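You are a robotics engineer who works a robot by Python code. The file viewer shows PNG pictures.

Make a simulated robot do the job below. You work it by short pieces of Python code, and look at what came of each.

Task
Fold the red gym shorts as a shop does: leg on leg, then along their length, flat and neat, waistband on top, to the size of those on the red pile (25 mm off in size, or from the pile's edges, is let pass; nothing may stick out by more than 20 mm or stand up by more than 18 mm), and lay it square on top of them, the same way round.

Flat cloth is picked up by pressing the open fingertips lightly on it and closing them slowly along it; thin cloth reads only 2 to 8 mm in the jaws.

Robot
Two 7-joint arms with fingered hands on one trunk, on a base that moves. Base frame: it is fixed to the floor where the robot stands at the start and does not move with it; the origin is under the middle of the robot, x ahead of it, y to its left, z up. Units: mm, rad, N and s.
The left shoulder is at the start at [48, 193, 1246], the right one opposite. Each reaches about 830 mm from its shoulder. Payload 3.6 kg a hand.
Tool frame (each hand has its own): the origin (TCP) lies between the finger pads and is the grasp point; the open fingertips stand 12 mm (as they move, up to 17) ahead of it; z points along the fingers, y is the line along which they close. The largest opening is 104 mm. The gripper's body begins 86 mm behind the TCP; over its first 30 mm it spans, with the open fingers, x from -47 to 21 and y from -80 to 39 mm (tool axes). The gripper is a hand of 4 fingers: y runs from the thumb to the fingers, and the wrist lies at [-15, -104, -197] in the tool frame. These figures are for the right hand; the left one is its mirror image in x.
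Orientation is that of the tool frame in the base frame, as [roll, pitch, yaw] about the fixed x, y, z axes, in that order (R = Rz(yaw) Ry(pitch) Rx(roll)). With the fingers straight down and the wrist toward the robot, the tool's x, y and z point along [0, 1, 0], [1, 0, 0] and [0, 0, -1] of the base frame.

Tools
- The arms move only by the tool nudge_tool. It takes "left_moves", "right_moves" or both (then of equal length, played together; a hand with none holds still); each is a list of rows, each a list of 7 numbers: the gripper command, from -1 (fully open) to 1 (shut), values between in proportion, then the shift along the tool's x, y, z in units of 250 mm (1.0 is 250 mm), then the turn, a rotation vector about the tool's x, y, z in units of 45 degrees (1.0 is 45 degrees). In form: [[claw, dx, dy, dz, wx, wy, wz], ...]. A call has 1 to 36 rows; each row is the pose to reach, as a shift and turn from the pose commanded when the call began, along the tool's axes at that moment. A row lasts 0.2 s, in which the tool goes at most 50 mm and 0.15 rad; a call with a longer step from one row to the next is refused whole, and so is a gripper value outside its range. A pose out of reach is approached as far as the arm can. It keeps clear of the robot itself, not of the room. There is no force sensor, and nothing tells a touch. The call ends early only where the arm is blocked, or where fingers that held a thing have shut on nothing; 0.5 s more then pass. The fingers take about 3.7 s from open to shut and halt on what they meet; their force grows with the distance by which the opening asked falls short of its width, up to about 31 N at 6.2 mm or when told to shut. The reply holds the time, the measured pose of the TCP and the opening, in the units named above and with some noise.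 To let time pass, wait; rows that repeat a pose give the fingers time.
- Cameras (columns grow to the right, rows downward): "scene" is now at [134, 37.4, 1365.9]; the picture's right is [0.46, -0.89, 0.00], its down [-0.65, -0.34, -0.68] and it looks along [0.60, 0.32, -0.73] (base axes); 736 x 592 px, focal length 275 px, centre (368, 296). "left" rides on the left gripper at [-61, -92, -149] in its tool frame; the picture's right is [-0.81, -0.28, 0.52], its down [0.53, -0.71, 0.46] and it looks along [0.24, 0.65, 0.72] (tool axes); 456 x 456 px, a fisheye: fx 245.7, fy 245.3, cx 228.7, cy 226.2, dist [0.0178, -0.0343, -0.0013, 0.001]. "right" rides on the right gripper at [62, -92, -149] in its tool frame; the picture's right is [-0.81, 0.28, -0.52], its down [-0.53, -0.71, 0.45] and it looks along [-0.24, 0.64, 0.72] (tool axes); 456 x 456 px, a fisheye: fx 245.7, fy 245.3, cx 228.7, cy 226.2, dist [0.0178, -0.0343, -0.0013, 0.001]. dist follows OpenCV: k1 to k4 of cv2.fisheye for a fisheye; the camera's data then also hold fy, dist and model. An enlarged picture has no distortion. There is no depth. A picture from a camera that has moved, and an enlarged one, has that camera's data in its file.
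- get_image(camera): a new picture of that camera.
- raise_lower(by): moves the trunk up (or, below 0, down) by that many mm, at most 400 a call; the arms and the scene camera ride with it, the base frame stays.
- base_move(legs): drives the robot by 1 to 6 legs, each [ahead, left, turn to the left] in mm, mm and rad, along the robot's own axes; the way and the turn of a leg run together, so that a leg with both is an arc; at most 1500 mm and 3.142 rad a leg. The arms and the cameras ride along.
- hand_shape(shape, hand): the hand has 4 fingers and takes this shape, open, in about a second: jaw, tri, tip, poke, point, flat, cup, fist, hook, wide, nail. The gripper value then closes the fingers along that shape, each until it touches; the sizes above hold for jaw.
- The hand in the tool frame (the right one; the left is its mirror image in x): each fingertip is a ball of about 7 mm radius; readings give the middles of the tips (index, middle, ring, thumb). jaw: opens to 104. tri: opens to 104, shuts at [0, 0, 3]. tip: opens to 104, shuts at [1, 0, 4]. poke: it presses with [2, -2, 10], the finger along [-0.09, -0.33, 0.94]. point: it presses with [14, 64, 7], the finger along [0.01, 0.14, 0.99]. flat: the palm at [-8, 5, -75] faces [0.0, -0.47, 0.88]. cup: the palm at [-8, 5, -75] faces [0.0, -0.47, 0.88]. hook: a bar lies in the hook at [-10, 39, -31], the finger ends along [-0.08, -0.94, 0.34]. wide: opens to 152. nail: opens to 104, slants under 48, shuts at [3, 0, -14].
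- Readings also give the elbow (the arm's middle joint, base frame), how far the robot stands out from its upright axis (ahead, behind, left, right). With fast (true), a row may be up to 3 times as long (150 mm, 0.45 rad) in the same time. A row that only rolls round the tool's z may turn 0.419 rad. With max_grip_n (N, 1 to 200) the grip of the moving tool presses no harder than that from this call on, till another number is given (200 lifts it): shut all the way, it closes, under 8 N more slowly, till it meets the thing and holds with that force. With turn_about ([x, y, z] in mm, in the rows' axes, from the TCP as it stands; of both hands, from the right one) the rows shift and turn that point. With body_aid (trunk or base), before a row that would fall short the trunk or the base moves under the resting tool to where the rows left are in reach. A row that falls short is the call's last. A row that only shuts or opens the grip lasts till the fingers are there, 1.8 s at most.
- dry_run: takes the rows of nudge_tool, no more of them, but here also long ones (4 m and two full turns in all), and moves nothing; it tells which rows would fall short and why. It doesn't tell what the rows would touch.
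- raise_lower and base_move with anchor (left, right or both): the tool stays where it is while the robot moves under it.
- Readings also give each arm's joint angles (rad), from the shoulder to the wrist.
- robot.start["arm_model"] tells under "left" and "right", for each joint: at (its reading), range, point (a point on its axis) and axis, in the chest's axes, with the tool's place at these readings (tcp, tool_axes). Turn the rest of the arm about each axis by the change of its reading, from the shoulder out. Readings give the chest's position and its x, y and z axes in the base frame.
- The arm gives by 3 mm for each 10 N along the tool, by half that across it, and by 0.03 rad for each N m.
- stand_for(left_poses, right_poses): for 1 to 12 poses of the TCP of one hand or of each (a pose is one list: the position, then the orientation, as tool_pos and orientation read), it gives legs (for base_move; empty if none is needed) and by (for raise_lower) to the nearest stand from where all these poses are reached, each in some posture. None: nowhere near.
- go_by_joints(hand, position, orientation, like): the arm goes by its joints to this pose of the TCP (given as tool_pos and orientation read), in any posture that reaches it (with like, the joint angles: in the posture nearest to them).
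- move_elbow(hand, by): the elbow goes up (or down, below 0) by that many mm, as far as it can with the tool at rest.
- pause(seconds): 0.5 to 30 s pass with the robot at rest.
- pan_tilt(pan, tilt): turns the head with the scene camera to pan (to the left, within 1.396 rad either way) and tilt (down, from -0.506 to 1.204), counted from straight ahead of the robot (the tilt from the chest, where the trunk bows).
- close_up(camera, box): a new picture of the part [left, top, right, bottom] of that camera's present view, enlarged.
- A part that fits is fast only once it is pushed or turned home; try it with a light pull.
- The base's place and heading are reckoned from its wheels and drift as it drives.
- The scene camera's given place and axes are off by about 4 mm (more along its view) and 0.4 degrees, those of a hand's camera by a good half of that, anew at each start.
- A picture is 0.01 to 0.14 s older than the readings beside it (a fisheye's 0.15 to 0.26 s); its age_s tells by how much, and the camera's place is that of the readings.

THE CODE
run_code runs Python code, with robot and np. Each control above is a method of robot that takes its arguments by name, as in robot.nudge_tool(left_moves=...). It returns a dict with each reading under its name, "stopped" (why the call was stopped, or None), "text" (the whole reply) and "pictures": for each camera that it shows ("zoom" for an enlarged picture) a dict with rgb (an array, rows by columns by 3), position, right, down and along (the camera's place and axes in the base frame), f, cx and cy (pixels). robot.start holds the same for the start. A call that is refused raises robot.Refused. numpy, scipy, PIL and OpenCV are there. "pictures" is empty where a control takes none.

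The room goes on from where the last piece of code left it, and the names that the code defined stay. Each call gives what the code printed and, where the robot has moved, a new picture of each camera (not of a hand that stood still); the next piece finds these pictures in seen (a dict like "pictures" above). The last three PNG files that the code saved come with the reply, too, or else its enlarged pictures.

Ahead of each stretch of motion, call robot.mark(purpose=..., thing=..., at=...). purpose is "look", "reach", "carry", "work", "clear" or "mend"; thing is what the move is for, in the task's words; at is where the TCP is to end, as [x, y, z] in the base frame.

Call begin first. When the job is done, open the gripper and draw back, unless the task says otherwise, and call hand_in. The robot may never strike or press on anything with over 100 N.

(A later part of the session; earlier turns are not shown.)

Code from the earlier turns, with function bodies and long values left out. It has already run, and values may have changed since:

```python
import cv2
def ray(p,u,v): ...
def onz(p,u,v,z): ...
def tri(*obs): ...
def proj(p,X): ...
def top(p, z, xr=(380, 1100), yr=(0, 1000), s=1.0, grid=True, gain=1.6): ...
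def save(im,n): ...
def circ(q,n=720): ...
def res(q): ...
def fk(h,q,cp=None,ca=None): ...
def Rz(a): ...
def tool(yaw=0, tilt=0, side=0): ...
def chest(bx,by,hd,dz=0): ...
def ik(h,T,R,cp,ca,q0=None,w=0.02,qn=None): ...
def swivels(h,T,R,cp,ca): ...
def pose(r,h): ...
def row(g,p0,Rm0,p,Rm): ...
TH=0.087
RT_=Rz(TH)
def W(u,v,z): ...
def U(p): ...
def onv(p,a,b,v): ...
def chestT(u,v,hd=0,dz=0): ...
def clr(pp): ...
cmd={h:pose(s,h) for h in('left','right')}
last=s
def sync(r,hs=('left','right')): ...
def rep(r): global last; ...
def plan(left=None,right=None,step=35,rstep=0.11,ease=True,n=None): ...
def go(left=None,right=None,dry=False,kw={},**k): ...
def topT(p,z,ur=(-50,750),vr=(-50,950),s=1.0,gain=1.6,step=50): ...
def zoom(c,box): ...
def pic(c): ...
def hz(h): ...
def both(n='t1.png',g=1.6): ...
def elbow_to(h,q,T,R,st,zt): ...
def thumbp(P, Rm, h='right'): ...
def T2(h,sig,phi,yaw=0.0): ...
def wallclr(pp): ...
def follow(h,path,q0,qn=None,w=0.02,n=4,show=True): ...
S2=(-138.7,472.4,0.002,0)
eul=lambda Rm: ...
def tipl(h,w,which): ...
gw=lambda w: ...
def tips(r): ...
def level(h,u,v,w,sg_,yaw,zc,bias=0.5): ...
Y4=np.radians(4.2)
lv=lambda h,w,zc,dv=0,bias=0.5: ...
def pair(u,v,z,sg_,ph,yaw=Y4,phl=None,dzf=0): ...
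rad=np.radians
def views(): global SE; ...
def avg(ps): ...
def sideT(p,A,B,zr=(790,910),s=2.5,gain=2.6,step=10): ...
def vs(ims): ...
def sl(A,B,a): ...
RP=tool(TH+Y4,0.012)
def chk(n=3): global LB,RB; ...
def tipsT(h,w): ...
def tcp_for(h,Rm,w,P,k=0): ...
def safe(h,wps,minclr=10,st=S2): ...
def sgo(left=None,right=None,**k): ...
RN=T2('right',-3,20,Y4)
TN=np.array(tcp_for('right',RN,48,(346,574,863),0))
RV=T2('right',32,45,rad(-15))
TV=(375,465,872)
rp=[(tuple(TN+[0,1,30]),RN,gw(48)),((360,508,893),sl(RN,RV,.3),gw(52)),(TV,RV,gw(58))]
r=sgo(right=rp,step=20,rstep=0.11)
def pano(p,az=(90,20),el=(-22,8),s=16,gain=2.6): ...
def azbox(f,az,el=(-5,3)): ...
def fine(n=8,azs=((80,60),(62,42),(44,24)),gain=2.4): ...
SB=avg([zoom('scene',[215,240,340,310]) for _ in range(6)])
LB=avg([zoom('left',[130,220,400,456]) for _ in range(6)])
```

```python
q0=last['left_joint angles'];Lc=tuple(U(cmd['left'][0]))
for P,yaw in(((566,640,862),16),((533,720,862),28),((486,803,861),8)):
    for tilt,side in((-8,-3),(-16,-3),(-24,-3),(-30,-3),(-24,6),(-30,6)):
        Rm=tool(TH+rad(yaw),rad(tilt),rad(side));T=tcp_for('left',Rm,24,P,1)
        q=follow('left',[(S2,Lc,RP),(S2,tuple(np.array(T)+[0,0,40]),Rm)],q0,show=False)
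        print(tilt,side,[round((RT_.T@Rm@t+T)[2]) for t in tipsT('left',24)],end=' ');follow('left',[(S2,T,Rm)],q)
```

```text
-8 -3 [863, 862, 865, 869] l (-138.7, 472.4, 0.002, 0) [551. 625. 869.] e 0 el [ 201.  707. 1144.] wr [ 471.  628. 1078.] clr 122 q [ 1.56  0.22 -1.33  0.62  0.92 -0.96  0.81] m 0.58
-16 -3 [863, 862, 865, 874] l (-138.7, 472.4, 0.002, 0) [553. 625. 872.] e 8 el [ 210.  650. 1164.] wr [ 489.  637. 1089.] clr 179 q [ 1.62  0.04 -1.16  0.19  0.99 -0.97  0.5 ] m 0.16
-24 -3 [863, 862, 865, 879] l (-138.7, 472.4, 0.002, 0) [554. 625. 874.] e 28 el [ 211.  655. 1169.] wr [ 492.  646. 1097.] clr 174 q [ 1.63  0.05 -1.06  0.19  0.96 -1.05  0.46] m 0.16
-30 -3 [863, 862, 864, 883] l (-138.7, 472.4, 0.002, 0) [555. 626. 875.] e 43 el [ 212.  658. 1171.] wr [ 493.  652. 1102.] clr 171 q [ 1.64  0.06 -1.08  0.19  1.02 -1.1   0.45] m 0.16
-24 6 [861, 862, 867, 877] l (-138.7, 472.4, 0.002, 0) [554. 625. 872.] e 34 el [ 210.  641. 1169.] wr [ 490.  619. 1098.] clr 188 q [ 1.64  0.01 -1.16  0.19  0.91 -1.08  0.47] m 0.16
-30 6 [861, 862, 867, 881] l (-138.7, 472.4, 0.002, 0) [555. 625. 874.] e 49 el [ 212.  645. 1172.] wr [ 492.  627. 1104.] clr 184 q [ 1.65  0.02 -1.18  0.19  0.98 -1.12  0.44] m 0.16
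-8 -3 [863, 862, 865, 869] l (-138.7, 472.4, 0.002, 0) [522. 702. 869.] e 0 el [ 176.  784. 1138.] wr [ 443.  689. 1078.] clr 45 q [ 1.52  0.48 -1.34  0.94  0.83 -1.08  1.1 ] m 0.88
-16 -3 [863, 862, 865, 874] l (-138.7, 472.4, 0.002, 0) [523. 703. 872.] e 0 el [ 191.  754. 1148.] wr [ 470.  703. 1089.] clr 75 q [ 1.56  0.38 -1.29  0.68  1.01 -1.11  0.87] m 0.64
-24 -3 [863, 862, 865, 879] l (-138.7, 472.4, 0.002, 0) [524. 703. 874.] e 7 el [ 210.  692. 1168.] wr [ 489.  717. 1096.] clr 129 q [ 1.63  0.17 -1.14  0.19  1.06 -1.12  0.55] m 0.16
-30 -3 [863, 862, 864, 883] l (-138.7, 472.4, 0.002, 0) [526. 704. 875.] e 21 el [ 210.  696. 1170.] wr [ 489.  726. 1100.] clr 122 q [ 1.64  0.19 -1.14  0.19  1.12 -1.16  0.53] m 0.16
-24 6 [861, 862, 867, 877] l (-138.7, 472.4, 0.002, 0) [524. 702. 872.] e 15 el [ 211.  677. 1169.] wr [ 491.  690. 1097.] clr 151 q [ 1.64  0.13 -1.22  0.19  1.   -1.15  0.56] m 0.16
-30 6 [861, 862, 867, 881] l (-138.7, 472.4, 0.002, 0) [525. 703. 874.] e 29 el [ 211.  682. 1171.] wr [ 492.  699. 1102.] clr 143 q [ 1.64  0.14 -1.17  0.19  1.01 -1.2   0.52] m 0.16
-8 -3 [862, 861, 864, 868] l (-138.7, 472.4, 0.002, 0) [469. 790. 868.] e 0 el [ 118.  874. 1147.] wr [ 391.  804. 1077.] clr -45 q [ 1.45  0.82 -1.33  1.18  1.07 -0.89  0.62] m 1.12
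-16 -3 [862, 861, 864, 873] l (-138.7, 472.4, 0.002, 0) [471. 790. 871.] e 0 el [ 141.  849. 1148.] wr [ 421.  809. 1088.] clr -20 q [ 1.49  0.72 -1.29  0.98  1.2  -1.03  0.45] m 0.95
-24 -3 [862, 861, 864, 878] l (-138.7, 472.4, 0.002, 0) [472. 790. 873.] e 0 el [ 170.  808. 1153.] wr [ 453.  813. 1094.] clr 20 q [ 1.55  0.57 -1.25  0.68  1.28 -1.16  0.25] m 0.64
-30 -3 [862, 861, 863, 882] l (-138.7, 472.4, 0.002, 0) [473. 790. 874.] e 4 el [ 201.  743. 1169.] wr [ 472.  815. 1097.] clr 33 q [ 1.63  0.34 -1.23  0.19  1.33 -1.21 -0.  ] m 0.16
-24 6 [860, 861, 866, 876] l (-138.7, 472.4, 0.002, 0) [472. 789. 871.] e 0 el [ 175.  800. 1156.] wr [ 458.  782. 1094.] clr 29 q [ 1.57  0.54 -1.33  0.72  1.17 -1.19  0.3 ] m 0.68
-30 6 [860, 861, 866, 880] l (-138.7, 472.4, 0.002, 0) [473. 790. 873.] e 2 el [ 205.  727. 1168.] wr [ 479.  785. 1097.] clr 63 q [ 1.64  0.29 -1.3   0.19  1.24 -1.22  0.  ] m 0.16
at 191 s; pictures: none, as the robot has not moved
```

```python
def PP(h,P,Rm,w=24,dz=0,k=1): return (tuple(np.array(tcp_for(h,Rm,w,P,k))+[0,0,dz]),Rm,gw(w))
RA1=tool(TH+rad(16),rad(-7),rad(-3));RA2=tool(TH+rad(26),rad(-14),rad(-3));RA3=tool(TH+rad(10),rad(-25),rad(0))
P1=(568,638,862);P2=(535,718,862);P3=(486,805,860)
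robot.mark(purpose='work',thing='hip edge of the red gym shorts: press flat',at=[float(x) for x in W(*PP('left',P1,RA1)[0])])
r=sgo(left=[PP('left',P1,RA1,dz=42),PP('left',P1,RA1,dz=18),PP('left',P1,RA1)],step=14,rstep=0.08)
if r:
    tips(r);a=fine(3,((44,24),))
    robot.mark(purpose='work',thing='hip edge of the red gym shorts: press flat',at=[float(x) for x in W(*PP('left',P2,RA2,dz=36)[0])])
    r=sgo(left=[PP('left',P1,RA1,dz=26),PP('left',(552,678,862),sl(RA1,RA2,.5),dz=40),PP('left',P2,RA2,dz=36)],step=20,rstep=0.08)
    save(vs([a,fine(6,((62,42),(44,24)))]),'t1.png')
```

```text
left min clearance 50 err 0 end elbow [ 200.  707. 1143.] q [ 1.56  0.23 -1.34  0.63  0.9  -0.95  0.84]
t 193.5 base [-138.7  472.4] 0.002 chest [358.0, 391.1, 1252.1]
left tcp [552.9 623.8 871. ] d [-0.6  1.2  2.1] w 23.0 el [ 201.  712. 1143.] q [ 1.57  0.25 -1.36  0.66  0.9  -0.96  0.85] tipz [4.3, 3.5, -0.6, 3.6]
right tcp [374.6 465.8 872.3] d [-0.5  0.8  0.3] w 57.3 el [  22.  118. 1001.] q [ 0.73  0.61 -0.95  1.6   0.04  0.17  0.23] tipz [4.1, 4.0, 0.6, 3.4]
fan clr 115
left [array([572.8, 622.6, 864.8]), array([568.1, 639.1, 864.6]), array([564.2, 657. , 867.6]), array([532.5, 617.4, 869.9])] [-6.4, 19.4, 4.3] [-0.3, -21.1, 3.6]
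right [array([379.6, 495.7, 892.8]), array([392.1, 485.1, 899. ]), array([401.6, 475.1, 907.9]), array([369.7, 442. , 843.9])] [6.1, 35.8, 4.1] [0.3, -37.2, 3.4]
left min clearance 53 err 0 end elbow [ 188.  776. 1161.] q [ 1.6   0.45 -1.31  0.84  1.   -1.17  0.91]
t 195.8 base [-138.7  472.4] 0.002 chest [358.4, 391.2, 1252.0]
left tcp [523.8 701.1 906.6] d [-0.4  0.4 -0.4] w 23.5 el [ 187.  775. 1157.] q [ 1.59  0.46 -1.27  0.84  0.97 -1.18  0.9 ] tipz [4.3, 3.5, -0.6, 3.1]
right tcp [374.8 465.9 872.1] d [-0.3  0.9  0.1] w 57.3 el [  22.  118. 1001.] q [ 0.73  0.61 -0.95  1.6   0.04  0.17  0.23] tipz [4.1, 4.0, 0.6, 3.4]
fan clr 114
at 196 s; pictures: scene, left, t1.png
```

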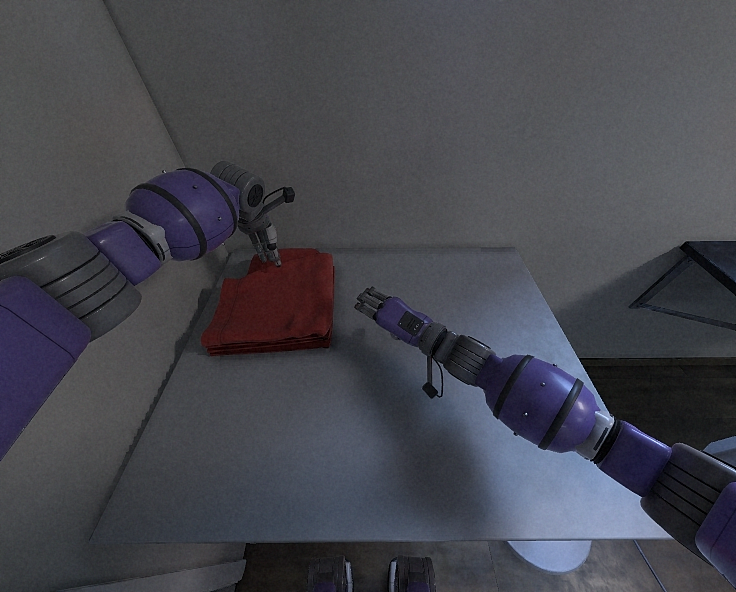

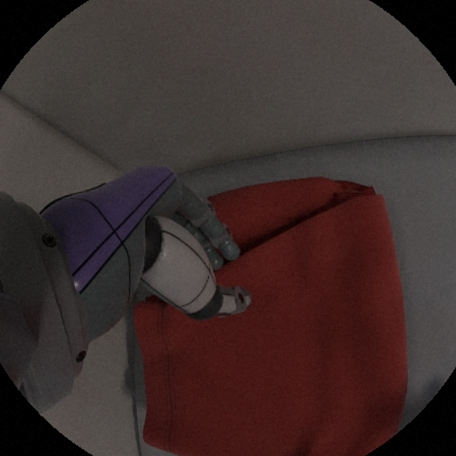

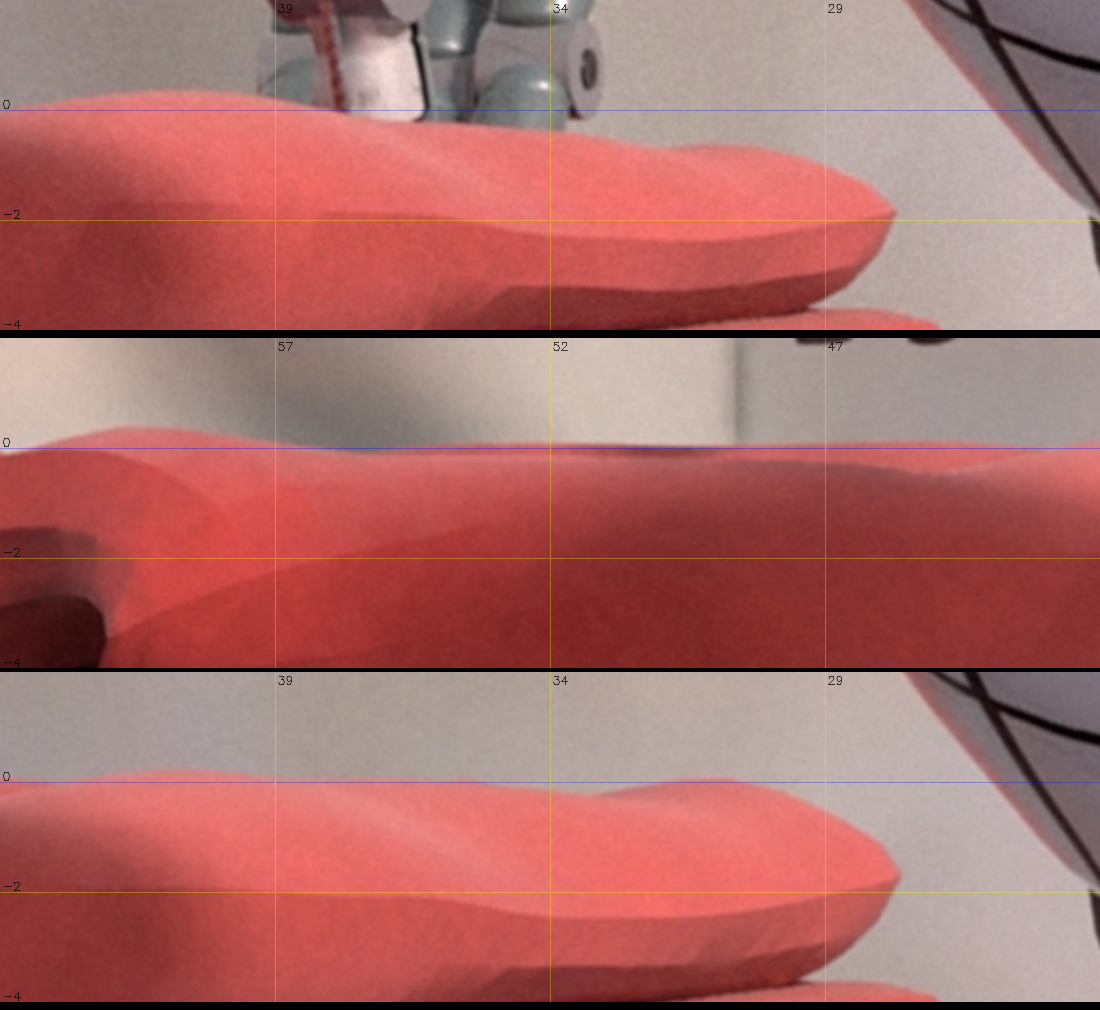

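```python
robot.mark(purpose='work',thing='hip edge of the red gym shorts: press flat',at=[float(x) for x in W(*PP('left',P2,RA2)[0])])
r=sgo(left=[PP('left',P2,RA2,dz=16),PP('left',P2,RA2)],step=12,rstep=0.08)
if r:
    tips(r)
    RA3=tool(TH+rad(10),rad(-26),rad(3))
    robot.mark(purpose='work',thing='waistband of the red gym shorts: press flat',at=[float(x) for x in W(*PP('left',P3,RA3,dz=32)[0])])
    r=sgo(left=[PP('left',P2,RA2,dz=24),PP('left',(512,758,861),sl(RA2,RA3,.6),dz=35),PP('left',P3,RA3,dz=32)],step=18,rstep=0.07)
    if r:
        tips(r);save(fine(6),'t1.png')
        LB=avg([zoom('left',[130,170,420,456]) for _ in range(4)]);save(topT(LB,868,ur=(280,660),vr=(520,880),s=2.5,gain=3),'t2.png')
```

```text
left min clearance 55 err 0 end elbow [ 188.  761. 1144.] q [ 1.54  0.4  -1.28  0.74  0.96 -1.09  0.88]
t 197.1 base [-138.7  472.4] 0.002 chest [358.2, 391.1, 1252.0]
left tcp [523.6 701.1 872.4] d [-0.6  0.3  1.4] w 23.5 el [ 187.  763. 1143.] q [ 1.54  0.41 -1.27  0.76  0.95 -1.1   0.88] tipz [4.3, 3.5, -0.6, 3.1]
right tcp [374.7 465.8 872.2] d [-0.4  0.8  0.2] w 57.3 el [  22.  118. 1001.] q [ 0.73  0.61 -0.95  1.6   0.04  0.17  0.23] tipz [4.1, 4.0, 0.6, 3.4]
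fan clr 115
left [array([542.6, 703. , 863.9]), array([535.1, 718.4, 863.7]), array([528.5, 735.5, 866.6]), array([504. , 691.9, 874.6])] [-6.4, 19.4, 4.3] [0.5, -21.5, 3.1]
right [array([379.7, 495.7, 892.7]), array([392.2, 485.1, 898.9]), array([401.7, 475.1, 907.8]), array([369.8, 442. , 843.8])] [6.1, 35.8, 4.1] [0.3, -37.2, 3.4]
left min clearance 28 err 0 end elbow [ 178.  801. 1166.] q [ 1.6   0.54 -1.23  0.69  1.16 -1.29  0.28]
t 199.5 base [-138.7  472.4] 0.002 chest [358.3, 391.4, 1251.9]
left tcp [471.6 791.  903.8] d [-1.  -0.3  0.4] w 23.5 el [ 178.  804. 1166.] q [ 1.61  0.56 -1.25  0.71  1.18 -1.29  0.3 ] tipz [4.3, 3.5, -0.6, 3.1]
right tcp [374.7 466.1 872.1] d [-0.4  1.1  0.1] w 57.3 el [  22.  118. 1001.] q [ 0.73  0.61 -0.95  1.6   0.04  0.17  0.23] tipz [4.1, 4.0, 0.6, 3.4]
fan clr 114
left [array([487.9, 787.6, 891.1]), array([485.7, 804.5, 892.6]), array([485.5, 822.6, 896.8]), array([451.1, 788.1, 910.5])] [-6.4, 19.4, 4.3] [0.5, -21.5, 3.1]
right [array([379.7, 496. , 892.6]), array([392.2, 485.4, 898.8]), array([401.7, 475.4, 907.7]), array([369.8, 442.3, 843.7])] [6.1, 35.8, 4.1] [0.3, -37.2, 3.4]
at 200 s; pictures: scene, left, t1.png, t2.png
```

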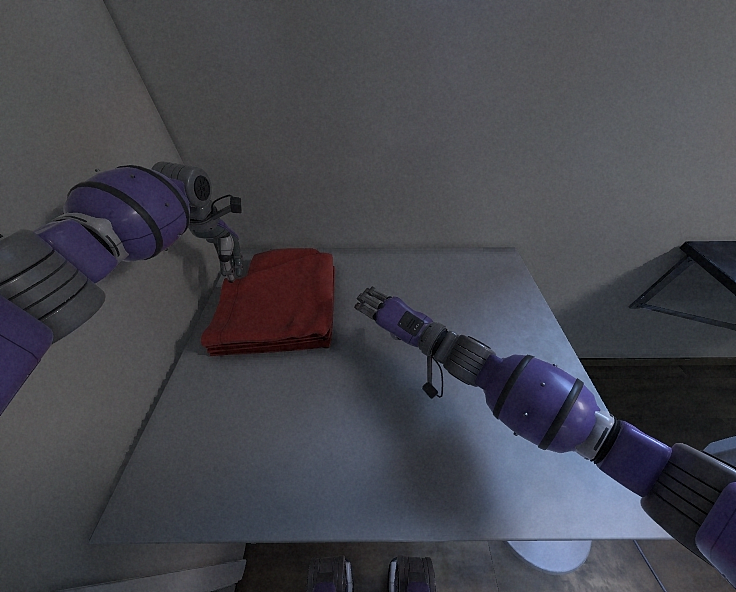

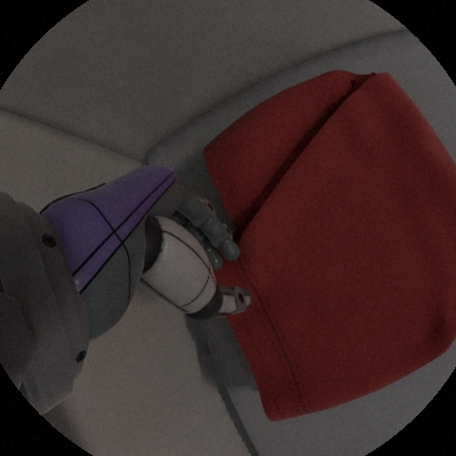

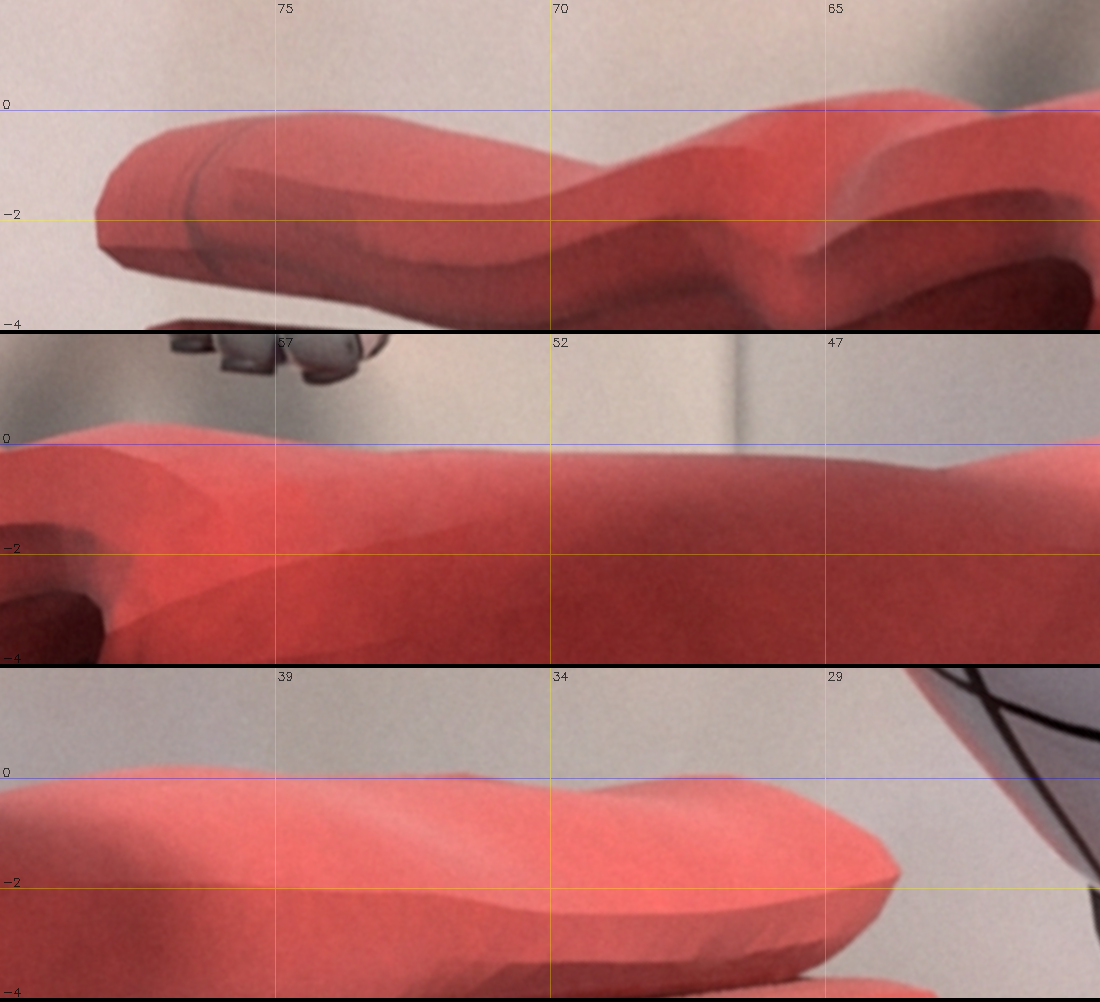

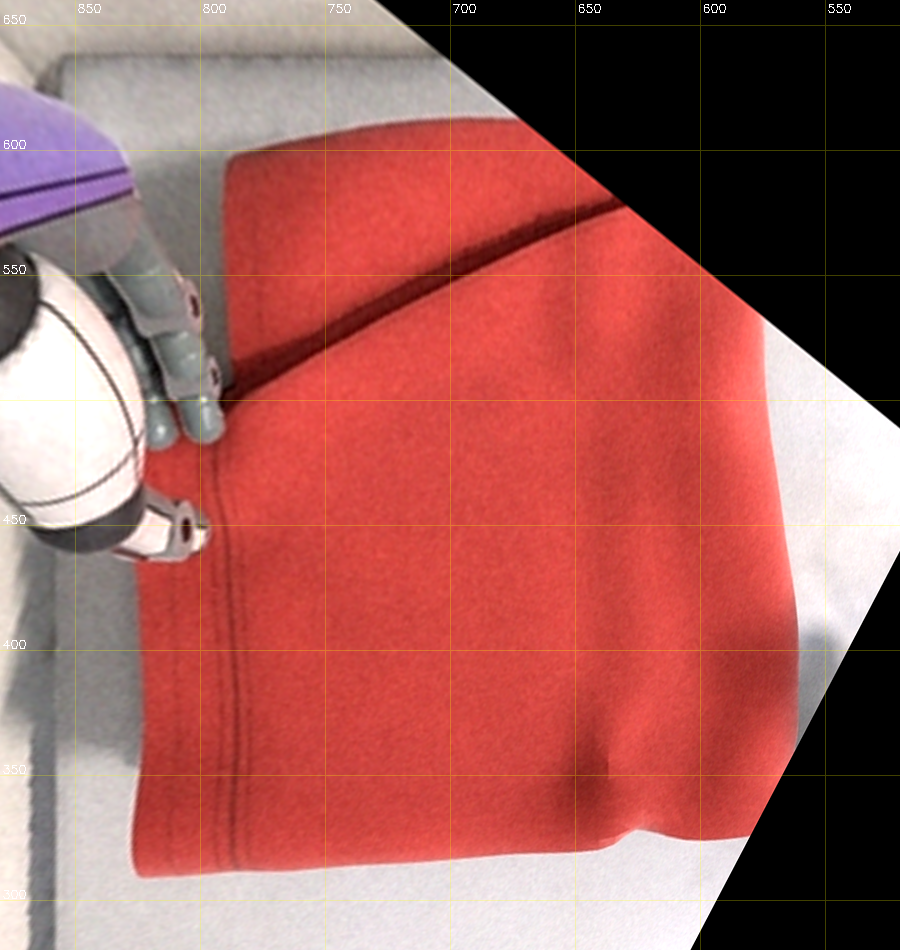

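```python
P3=(484,804,860)
robot.mark(purpose='work',thing='waistband of the red gym shorts: press flat',at=[float(x) for x in W(*PP('left',P3,RA3)[0])])
r=sgo(left=[PP('left',P3,RA3,dz=15),PP('left',P3,RA3)],step=11,rstep=0.08)
if r: tips(r)
# plan only: left parks high, right goes to the buckle at the near edge
RL9=tool(TH+rad(10),rad(-18),rad(8))
lp=[PP('left',P3,RA3,dz=30),((485,765,960),sl(RA3,RL9,.4),gw(30)),((500,700,1060),RL9,gw(40))]
safe('left',lp)
for Rm in (tool(TH+rad(4),rad(-8),rad(3)),tool(TH+rad(4),rad(-8),rad(-3)),tool(TH+rad(30),rad(-5),rad(0)),T2('right',6,0,Y4),T2('right',10,1,Y4)):
    print([ (RT_.T@Rm@t).round().tolist() for t in tipsT('right',22)])
    safe('right',[((360,530,915),sl(RV,Rm,.6),0),((343,613,900),Rm,0),((343,613,866),Rm,0)])
```

```text
left min clearance 28 err 0 end elbow [ 179.  790. 1154.] q [ 1.56  0.5  -1.25  0.61  1.18 -1.22  0.26]
t 200.8 base [-138.7  472.4] 0.002 chest [358.1, 391.0, 1252.0]
left tcp [470.7 790.3 873.1] d [0.1 0.  1.7] w 23.2 el [ 178.  792. 1153.] q [ 1.56  0.51 -1.24  0.63  1.17 -1.23  0.26] tipz [3.8, 4.2, -0.6, 3.1]
right tcp [374.6 465.7 872.2] d [-0.5  0.7  0.2] w 57.3 el [  22.  118. 1001.] q [ 0.73  0.61 -0.95  1.6   0.04  0.17  0.23] tipz [4.1, 4.0, 0.6, 3.4]
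fan clr 114
left [array([485.6, 786.7, 861.7]), array([482.7, 804. , 862.3]), array([484.7, 821.9, 866.2]), array([450.3, 787.3, 879.7])] [-6.3, 17.6, 3.8] [0.5, -21.5, 3.1]
right [array([379.6, 495.6, 892.7]), array([392. , 485. , 898.9]), array([401.6, 475. , 907.8]), array([369.7, 441.9, 843.8])] [6.1, 35.8, 4.1] [0.3, -37.2, 3.4]
left min clearance 21 err 0 end elbow [ 198.  783. 1233.] q [ 1.85  0.47 -1.27  0.97  1.07 -1.55  0.55]
[[17.0, 7.0, -6.0], [18.0, -10.0, -7.0], [19.0, -27.0, -4.0], [-18.0, -1.0, -0.0]]
right min clearance 121 err 0 end elbow [  83.  372. 1003.] q [ 0.91 -0.23 -0.79  1.37 -0.08 -1.52  0.78]
[[17.0, 7.0, -6.0], [18.0, -10.0, -6.0], [20.0, -27.0, -1.0], [-18.0, -1.0, -0.0]]
right min clearance 121 err 0 end elbow [  86.  387. 1012.] q [ 0.93 -0.28 -0.8   1.3  -0.15 -1.57  0.74]
[[12.0, 14.0, -5.0], [21.0, -1.0, -6.0], [30.0, -15.0, -2.0], [-16.0, -9.0, -1.0]]
right min clearance 119 err 0 end elbow [ 129.  311. 1026.] q [ 1.09 -0.02 -1.05  1.43  0.34 -1.34  0.57]
[[-7.0, 18.0, -4.0], [10.0, 19.0, -3.0], [26.0, 20.0, 3.0], [2.0, -18.0, -3.0]]
right min clearance 123 err 0 end elbow [ 215.  343. 1262.] q [ 2.05 -0.15 -2.54  1.22  0.15  0.33  1.51]
[[-7.0, 18.0, -4.0], [10.0, 19.0, -2.0], [26.0, 20.0, 5.0], [2.0, -18.0, -3.0]]
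right min clearance 122 err 0 end elbow [ 216.  338. 1268.] q [ 2.07 -0.13 -2.54  1.3   0.3   0.22  1.31]
at 201 s; pictures: scene, left
```

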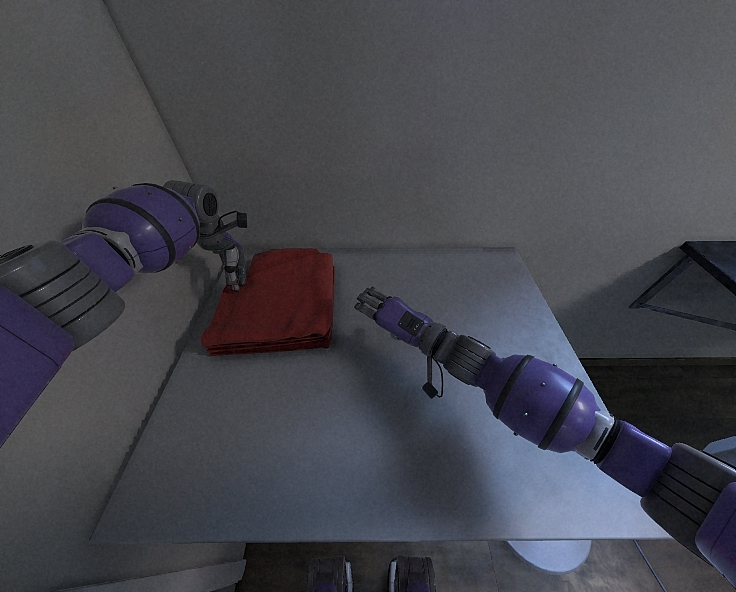

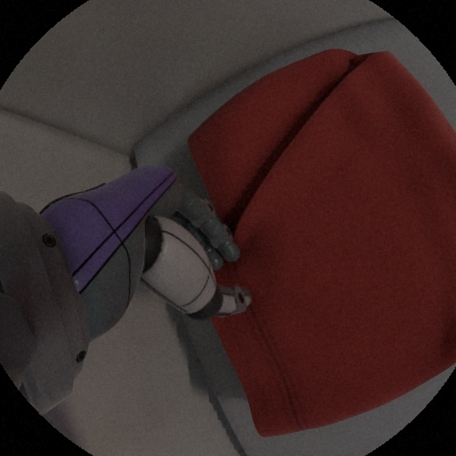

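```python
RP2=tool(TH+rad(7),0.008)
TP=np.array([514,582,865.5]);print([(RT_.T@RP2@t+TP).round().tolist() for t in tipsT('left',92)])
lp=[PP('left',P3,RA3,dz=28),((495,710,925),sl(RA3,RP2,.35),gw(50)),((512,620,920),sl(RA3,RP2,.9),gw(78)),(tuple(TP+[0,1,30]),RP2,gw(92)),(tuple(TP+[0,0,14]),RP2,gw(92)),(tuple(TP),RP2,gw(92))]
robot.mark(purpose='work',thing='fold of the red gym shorts: press flat',at=[float(x) for x in W(*TP)])
r=sgo(left=lp[:4],step=26,rstep=0.09)
if r:
    tips(r);save(fine(6),'t1.png')
    LB=avg([zoom('left',[130,170,420,456]) for _ in range(4)]);save(topT(LB,866,ur=(280,660),vr=(520,880),s=2.5,gain=3),'t2.png')
```

```text
[[567.0, 583.0, 862.0], [565.0, 599.0, 862.0], [563.0, 616.0, 866.0], [461.0, 576.0, 862.0]]
left min clearance 22 err 0 end elbow [ 181.  762. 1129.] q [ 1.49  0.41 -1.34  1.2   0.63 -1.1   1.04]
t 204.4 base [-138.7  472.4] 0.002 chest [358.6, 391.1, 1251.5]
left tcp [512.8 582.4 895.8] d [-1.1 -0.7  0.3] w 92.0 el [ 183.  764. 1132.] q [ 1.52  0.42 -1.37  1.21  0.65 -1.1   1.06] tipz [4.6, 3.8, 1.0, 3.0]
right tcp [374.9 465.8 872.4] d [-0.2  0.8  0.4] w 57.3 el [  22.  118. 1001.] q [ 0.74  0.61 -0.95  1.61  0.05  0.17  0.23] tipz [4.1, 4.0, 0.6, 3.4]
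fan clr 115
left [array([566.5, 583.1, 891.4]), array([563.5, 599.5, 892.2]), array([562.1, 616.9, 895. ]), array([459.6, 575.7, 892.6])] [-5.9, 53.3, 4.6] [-0.2, -53.7, 3.0]
right [array([379.9, 495.6, 892.9]), array([392.4, 485.1, 899.1]), array([401.9, 475.1, 908. ]), array([370., 442., 844.])] [6.1, 35.8, 4.1] [0.3, -37.2, 3.4]
at 204 s; pictures: scene, left, t1.png, t2.png
```

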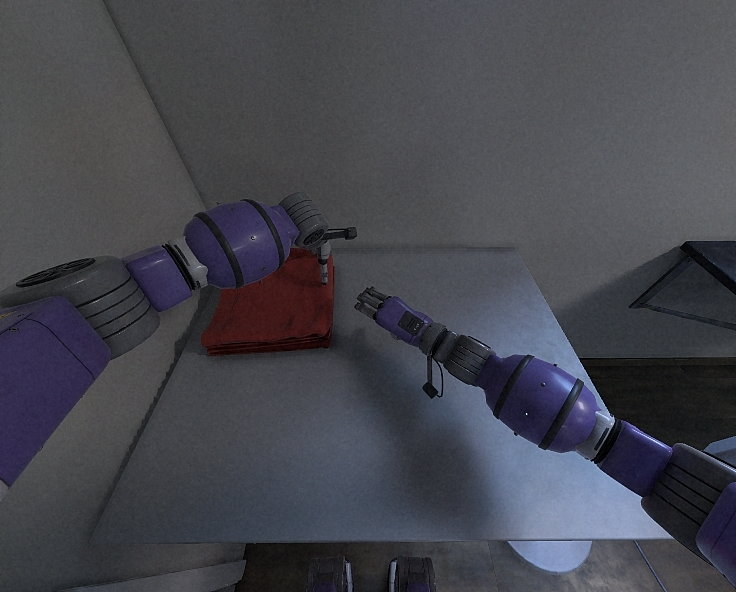

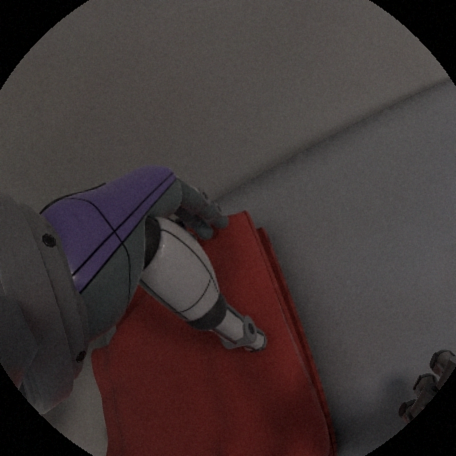

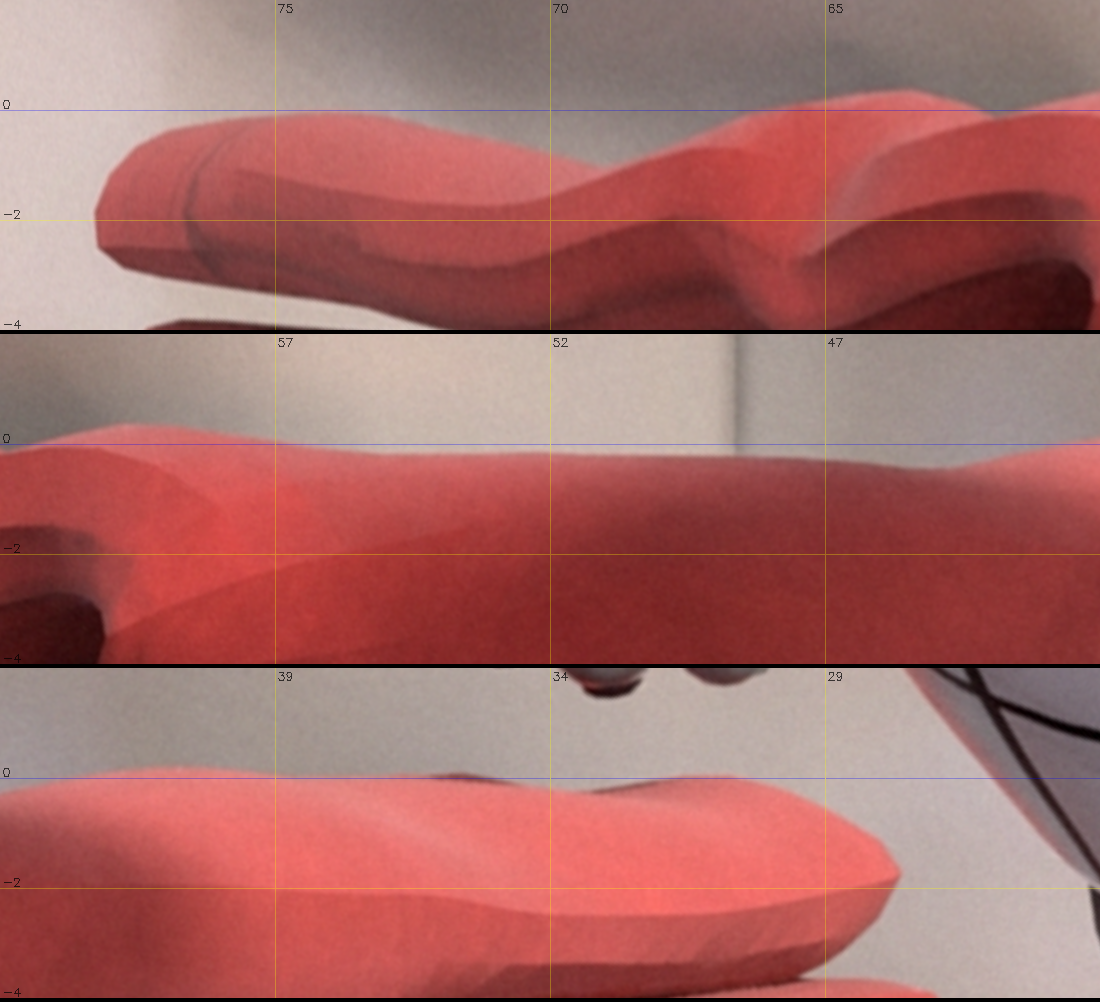

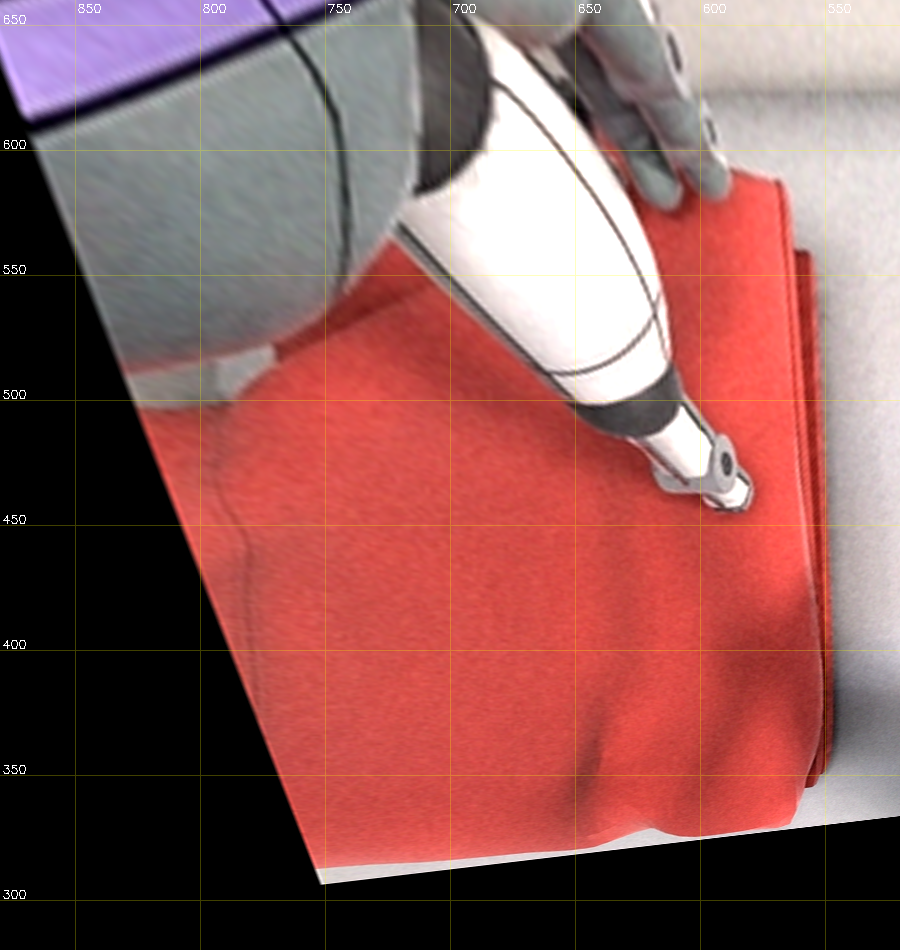

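```python
r=sgo(left=lp[4:],step=10)
if r:
    tips(r)
    RL9=tool(TH+rad(7),rad(-10),rad(0))
    lq=[(tuple(TP+[0,0,30]),RP2,gw(92)),((522,592,970),sl(RP2,RL9,.5),gw(92)),((528,610,1050),RL9,gw(92))]
    robot.mark(purpose='clear',thing='red gym shorts',at=[float(x) for x in W(*lq[-1][0])])
    r=sgo(left=lq,step=28)
    if r: save(fine(6),'t1.png')
```

```text
left min clearance 67 err 0 end elbow [ 180.  754. 1120.] q [ 1.47  0.38 -1.39  1.13  0.62 -1.02  1.07]
t 205.5 base [-138.7  472.4] 0.002 chest [357.8, 391.0, 1251.9]
left tcp [513.4 581.5 868.8] d [-0.6 -0.6  3.3] w 92.0 el [ 181.  756. 1123.] q [ 1.49  0.39 -1.4   1.14  0.63 -1.03  1.08] tipz [4.6, 3.8, 1.0, 3.0]
right tcp [374.4 465.7 872.5] d [-0.7  0.7  0.5] w 57.3 el [  22.  118. 1001.] q [ 0.74  0.61 -0.95  1.6   0.04  0.17  0.23] tipz [4.1, 4.0, 0.6, 3.4]
fan clr 114
left [array([567. , 582.1, 864.6]), array([564. , 598.6, 865.3]), array([562.6, 616. , 868.2]), array([460.1, 574.8, 865.4])] [-5.9, 53.3, 4.6] [-0.2, -53.7, 3.0]
right [array([379.4, 495.6, 893. ]), array([391.8, 485. , 899.2]), array([401.4, 475. , 908.1]), array([369.5, 441.9, 844.1])] [6.1, 35.8, 4.1] [0.3, -37.2, 3.4]
left min clearance 64 err 0 end elbow [ 207.  754. 1220.] q [ 1.81  0.38 -1.26  1.02  1.02 -1.38  0.72]
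t 207.8 base [-138.8  472.4] 0.002 chest [358.5, 391.3, 1251.5]
left tcp [ 527.5  610.6 1050.6] d [-0.5  0.5  0.6] w 92.0 el [ 207.  754. 1218.] q [ 1.8   0.38 -1.24  1.02  1.01 -1.4   0.72] tipz [4.6, 3.8, -0.3, 3.0]
right tcp [374.7 466.  872.2] d [-0.4  1.   0.2] w 57.3 el [  22.  118. 1001.] q [ 0.74  0.61 -0.95  1.6   0.05  0.17  0.23] tipz [4.1, 4.0, 0.6, 3.4]
fan clr 115
at 208 s; pictures: scene, left, t1.png
```

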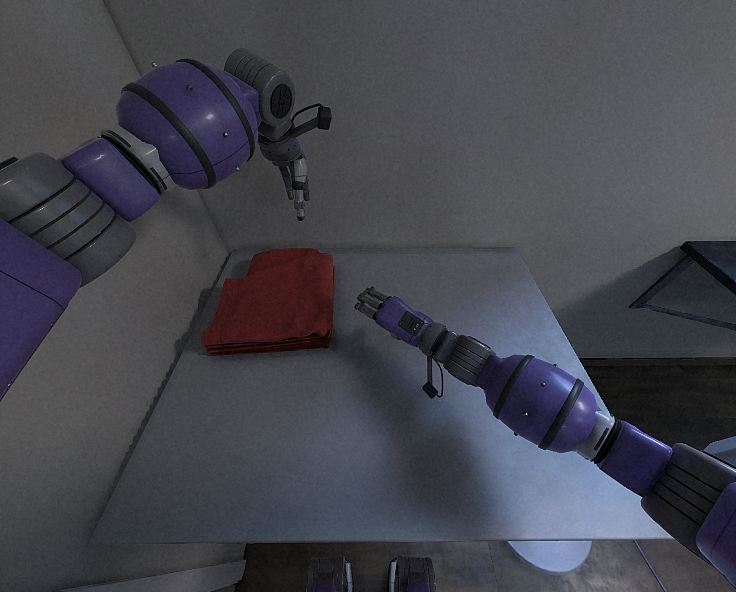

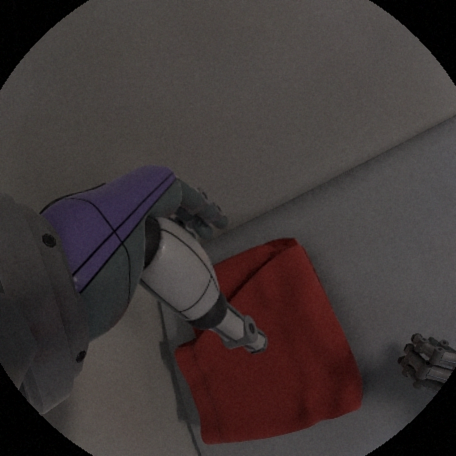

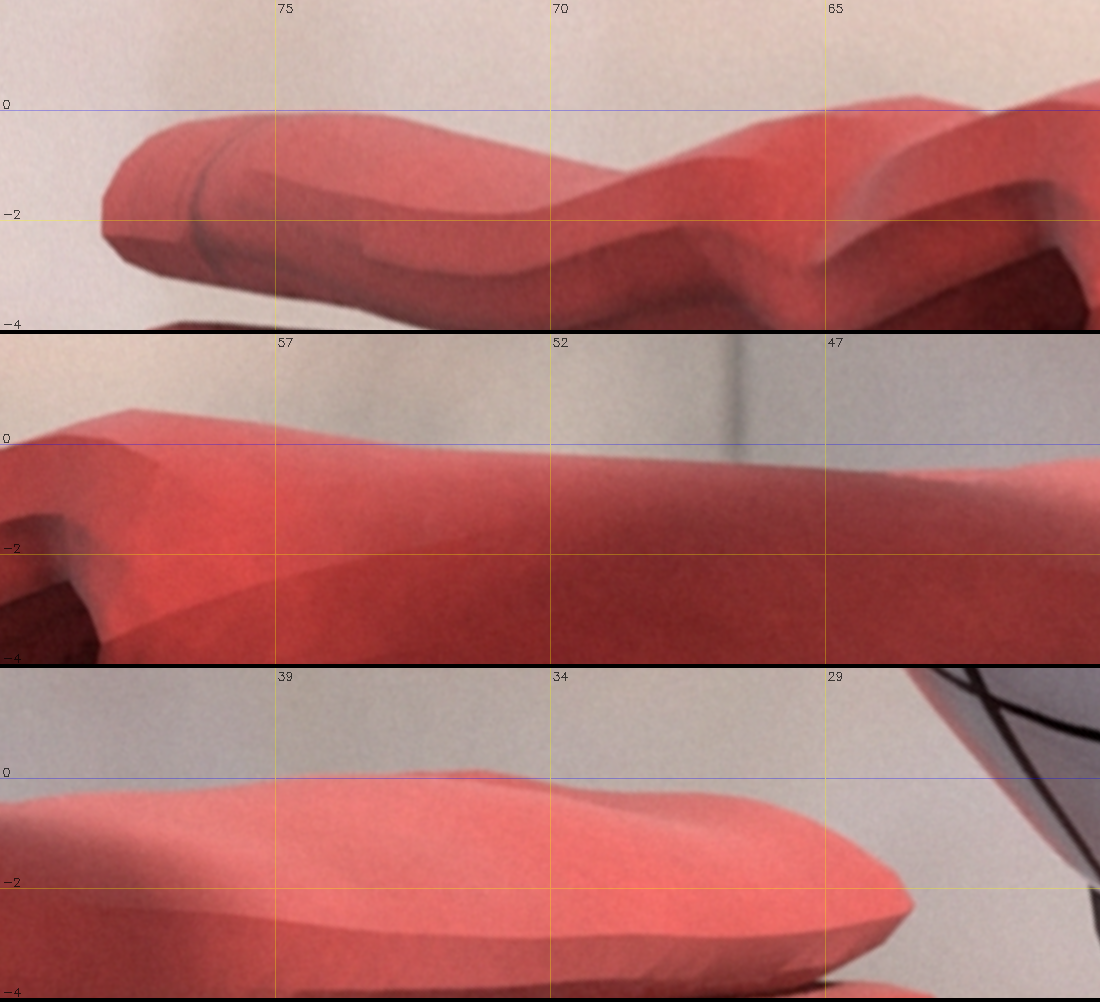

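```python
T_,RQ,g=level('right',344,612,26,16,rad(-6),862)
T_=np.array(T_);print(T_,[(RT_.T@RQ@t+T_).round().tolist() for t in tipsT('right',26)])
rp=[((366,515,905),sl(RV,RQ,.35),gw(46)),((350,580,912),sl(RV,RQ,.8),gw(32)),(tuple(T_+[0,0,32]),RQ,g),(tuple(T_+[0,0,15]),RQ,g),(tuple(T_),RQ,g)]
robot.mark(purpose='work',thing='near corner of the fold of the red gym shorts: press flat',at=[float(x) for x in W(*T_)])
r=sgo(right=rp[:3],step=24,rstep=0.1)
if r:
    tips(r)
    SB=avg([zoom('scene',[255,280,365,360]) for _ in range(3)]);save(np.clip(SB['rgb']*2.6,0,255).astype('u1'),'t1.png')
    RB=avg([zoom('right',[110,160,330,380]) for _ in range(3)]);save(np.clip(cv2.resize(RB['rgb'],None,fx=1.6,fy=1.6,interpolation=cv2.INTER_CUBIC)*2.5,0,255).astype('u1'),'t2.png')
```

```text
[344.         612.         866.04291865] [[341.0, 633.0, 862.0], [358.0, 631.0, 867.0], [373.0, 628.0, 875.0], [343.0, 592.0, 862.0]]
right min clearance 117 err 0 end elbow [ 212.  237. 1179.] q [ 1.73  0.23 -1.85  1.55  1.05 -0.52  0.05]
t 210.3 base [-138.7  472.4] 0.002 chest [358.6, 391.4, 1251.5]
left tcp [ 527.7  610.5 1050.2] d [-0.3  0.4  0.2] w 92.0 el [ 207.  754. 1218.] q [ 1.8   0.38 -1.24  1.02  1.01 -1.4   0.72] tipz [4.6, 3.8, -0.3, 3.0]
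right tcp [344.5 613.1 898.3] d [0.4 1.1 0.3] w 25.1 el [ 215.  243. 1195.] q [ 1.8   0.2  -1.93  1.54  1.06 -0.46  0.12] tipz [3.9, 4.2, 0.0, 3.3]
fan clr 282
left [array([ 579.8,  611. , 1036.4]), array([ 576.9,  627.5, 1037.4]), array([ 576.8,  644.9, 1041.2]), array([ 474.8,  603.6, 1056.6])] [-5.9, 53.3, 4.6] [-0.2, -53.7, 3.0]
right [array([341.6, 632.7, 894.3]), array([358.1, 632.1, 898.8]), array([374.3, 630.5, 908. ]), array([344. , 595.4, 893.9])] [6.2, 18.8, 3.9] [-0.5, -17.9, 3.3]
at 210 s; pictures: scene, right, t1.png, t2.png
```

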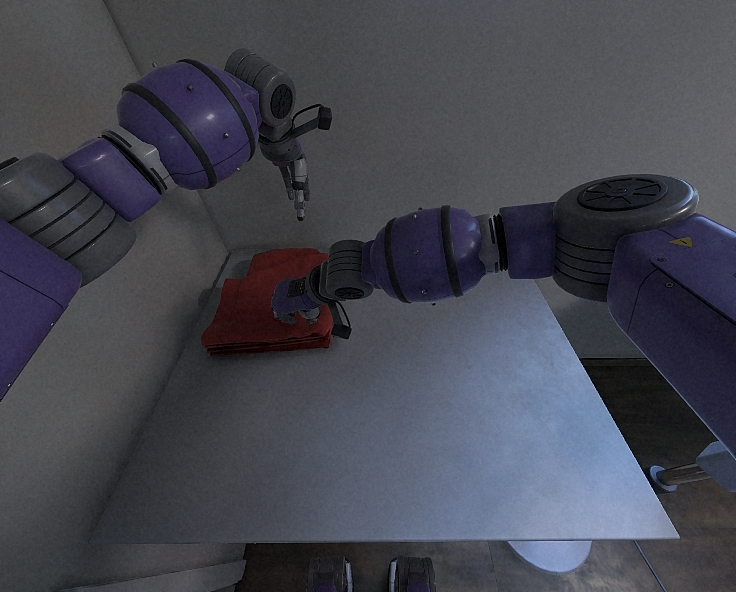

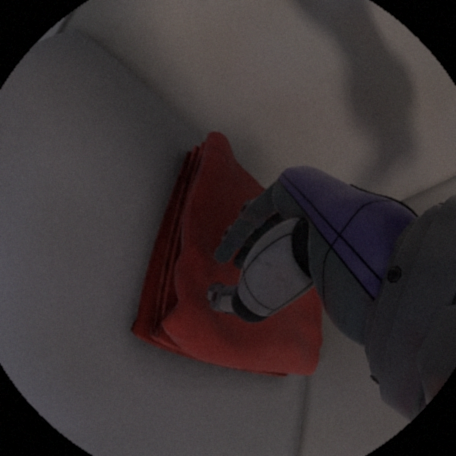

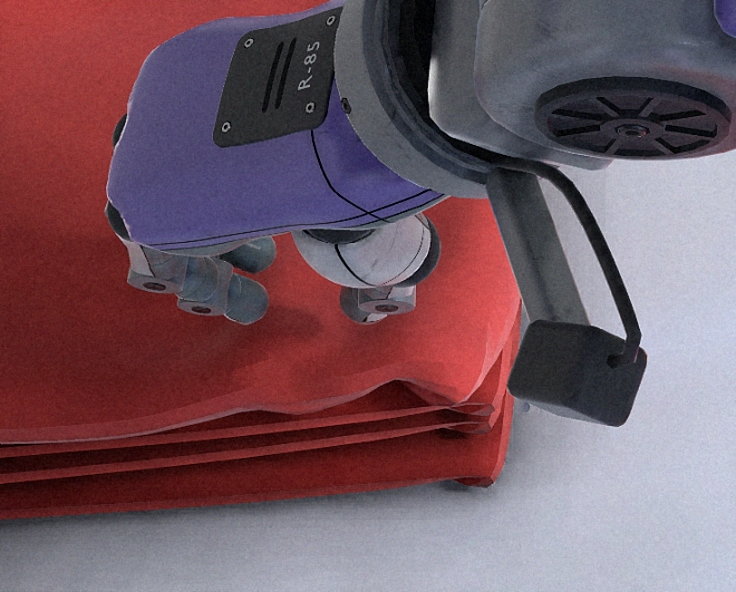

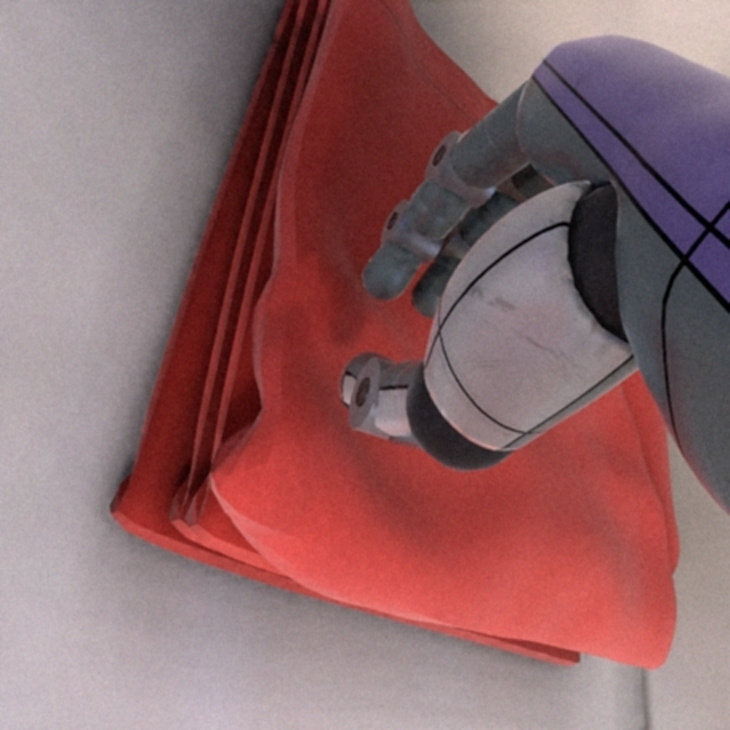

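```python
print('cmd',U(cmd['right'][0]),U(cmd['left'][0]),last['clock'])
TQ=T_+[-3,-3,0]
robot.mark(purpose='work',thing='near corner of the fold of the red gym shorts: press flat',at=[float(x) for x in W(*TQ)])
r=sgo(right=[(tuple(TQ+[0,0,15]),RQ,g),(tuple(TQ),RQ,g)],step=10)
if r:
    tips(r)
    SB=avg([zoom('scene',[195,250,365,380]) for _ in range(3)]);save(np.clip(SB['rgb']*2.6,0,255).astype('u1'),'t1.png')
    RB=avg([zoom('right',[110,130,350,390]) for _ in range(3)]);save(np.clip(cv2.resize(RB['rgb'],None,fx=1.6,fy=1.6,interpolation=cv2.INTER_CUBIC)*2.5,0,255).astype('u1'),'t2.png')
```

```text
cmd [344. 612. 898.] [ 528.  610. 1050.] 210.3
right min clearance 281 err 0 end elbow [ 211.  244. 1174.] q [ 1.72  0.2  -1.95  1.5   0.98 -0.43  0.14]
t 211.6 base [-138.7  472.4] 0.002 chest [357.6, 391.0, 1253.0]
left tcp [ 527.4  610.3 1050.8] d [-0.6  0.2  0.8] w 92.0 el [ 206.  753. 1219.] q [ 1.8   0.38 -1.24  1.02  1.01 -1.4   0.72] tipz [4.6, 3.8, -0.3, 3.0]
right tcp [340.7 609.9 868.2] d [-0.4  0.9  2.2] w 25.5 el [ 211.  246. 1177.] q [ 1.73  0.19 -1.96  1.5   0.98 -0.42  0.15] tipz [3.5, 4.2, 0.0, 3.2]
fan clr 281
left [array([ 579.4,  610.9, 1037. ]), array([ 576.5,  627.3, 1038. ]), array([ 576.5,  644.7, 1041.8]), array([ 474.5,  603.5, 1057.2])] [-5.9, 53.3, 4.6] [-0.2, -53.7, 3.0]
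right [array([338.6, 629.9, 864.8]), array([354.3, 628.9, 868.8]), array([370.5, 627.3, 878. ]), array([340.5, 589.1, 863.8])] [5.4, 19.3, 3.5] [-1.1, -21.0, 3.2]
at 212 s; pictures: scene, right, t1.png, t2.png
```

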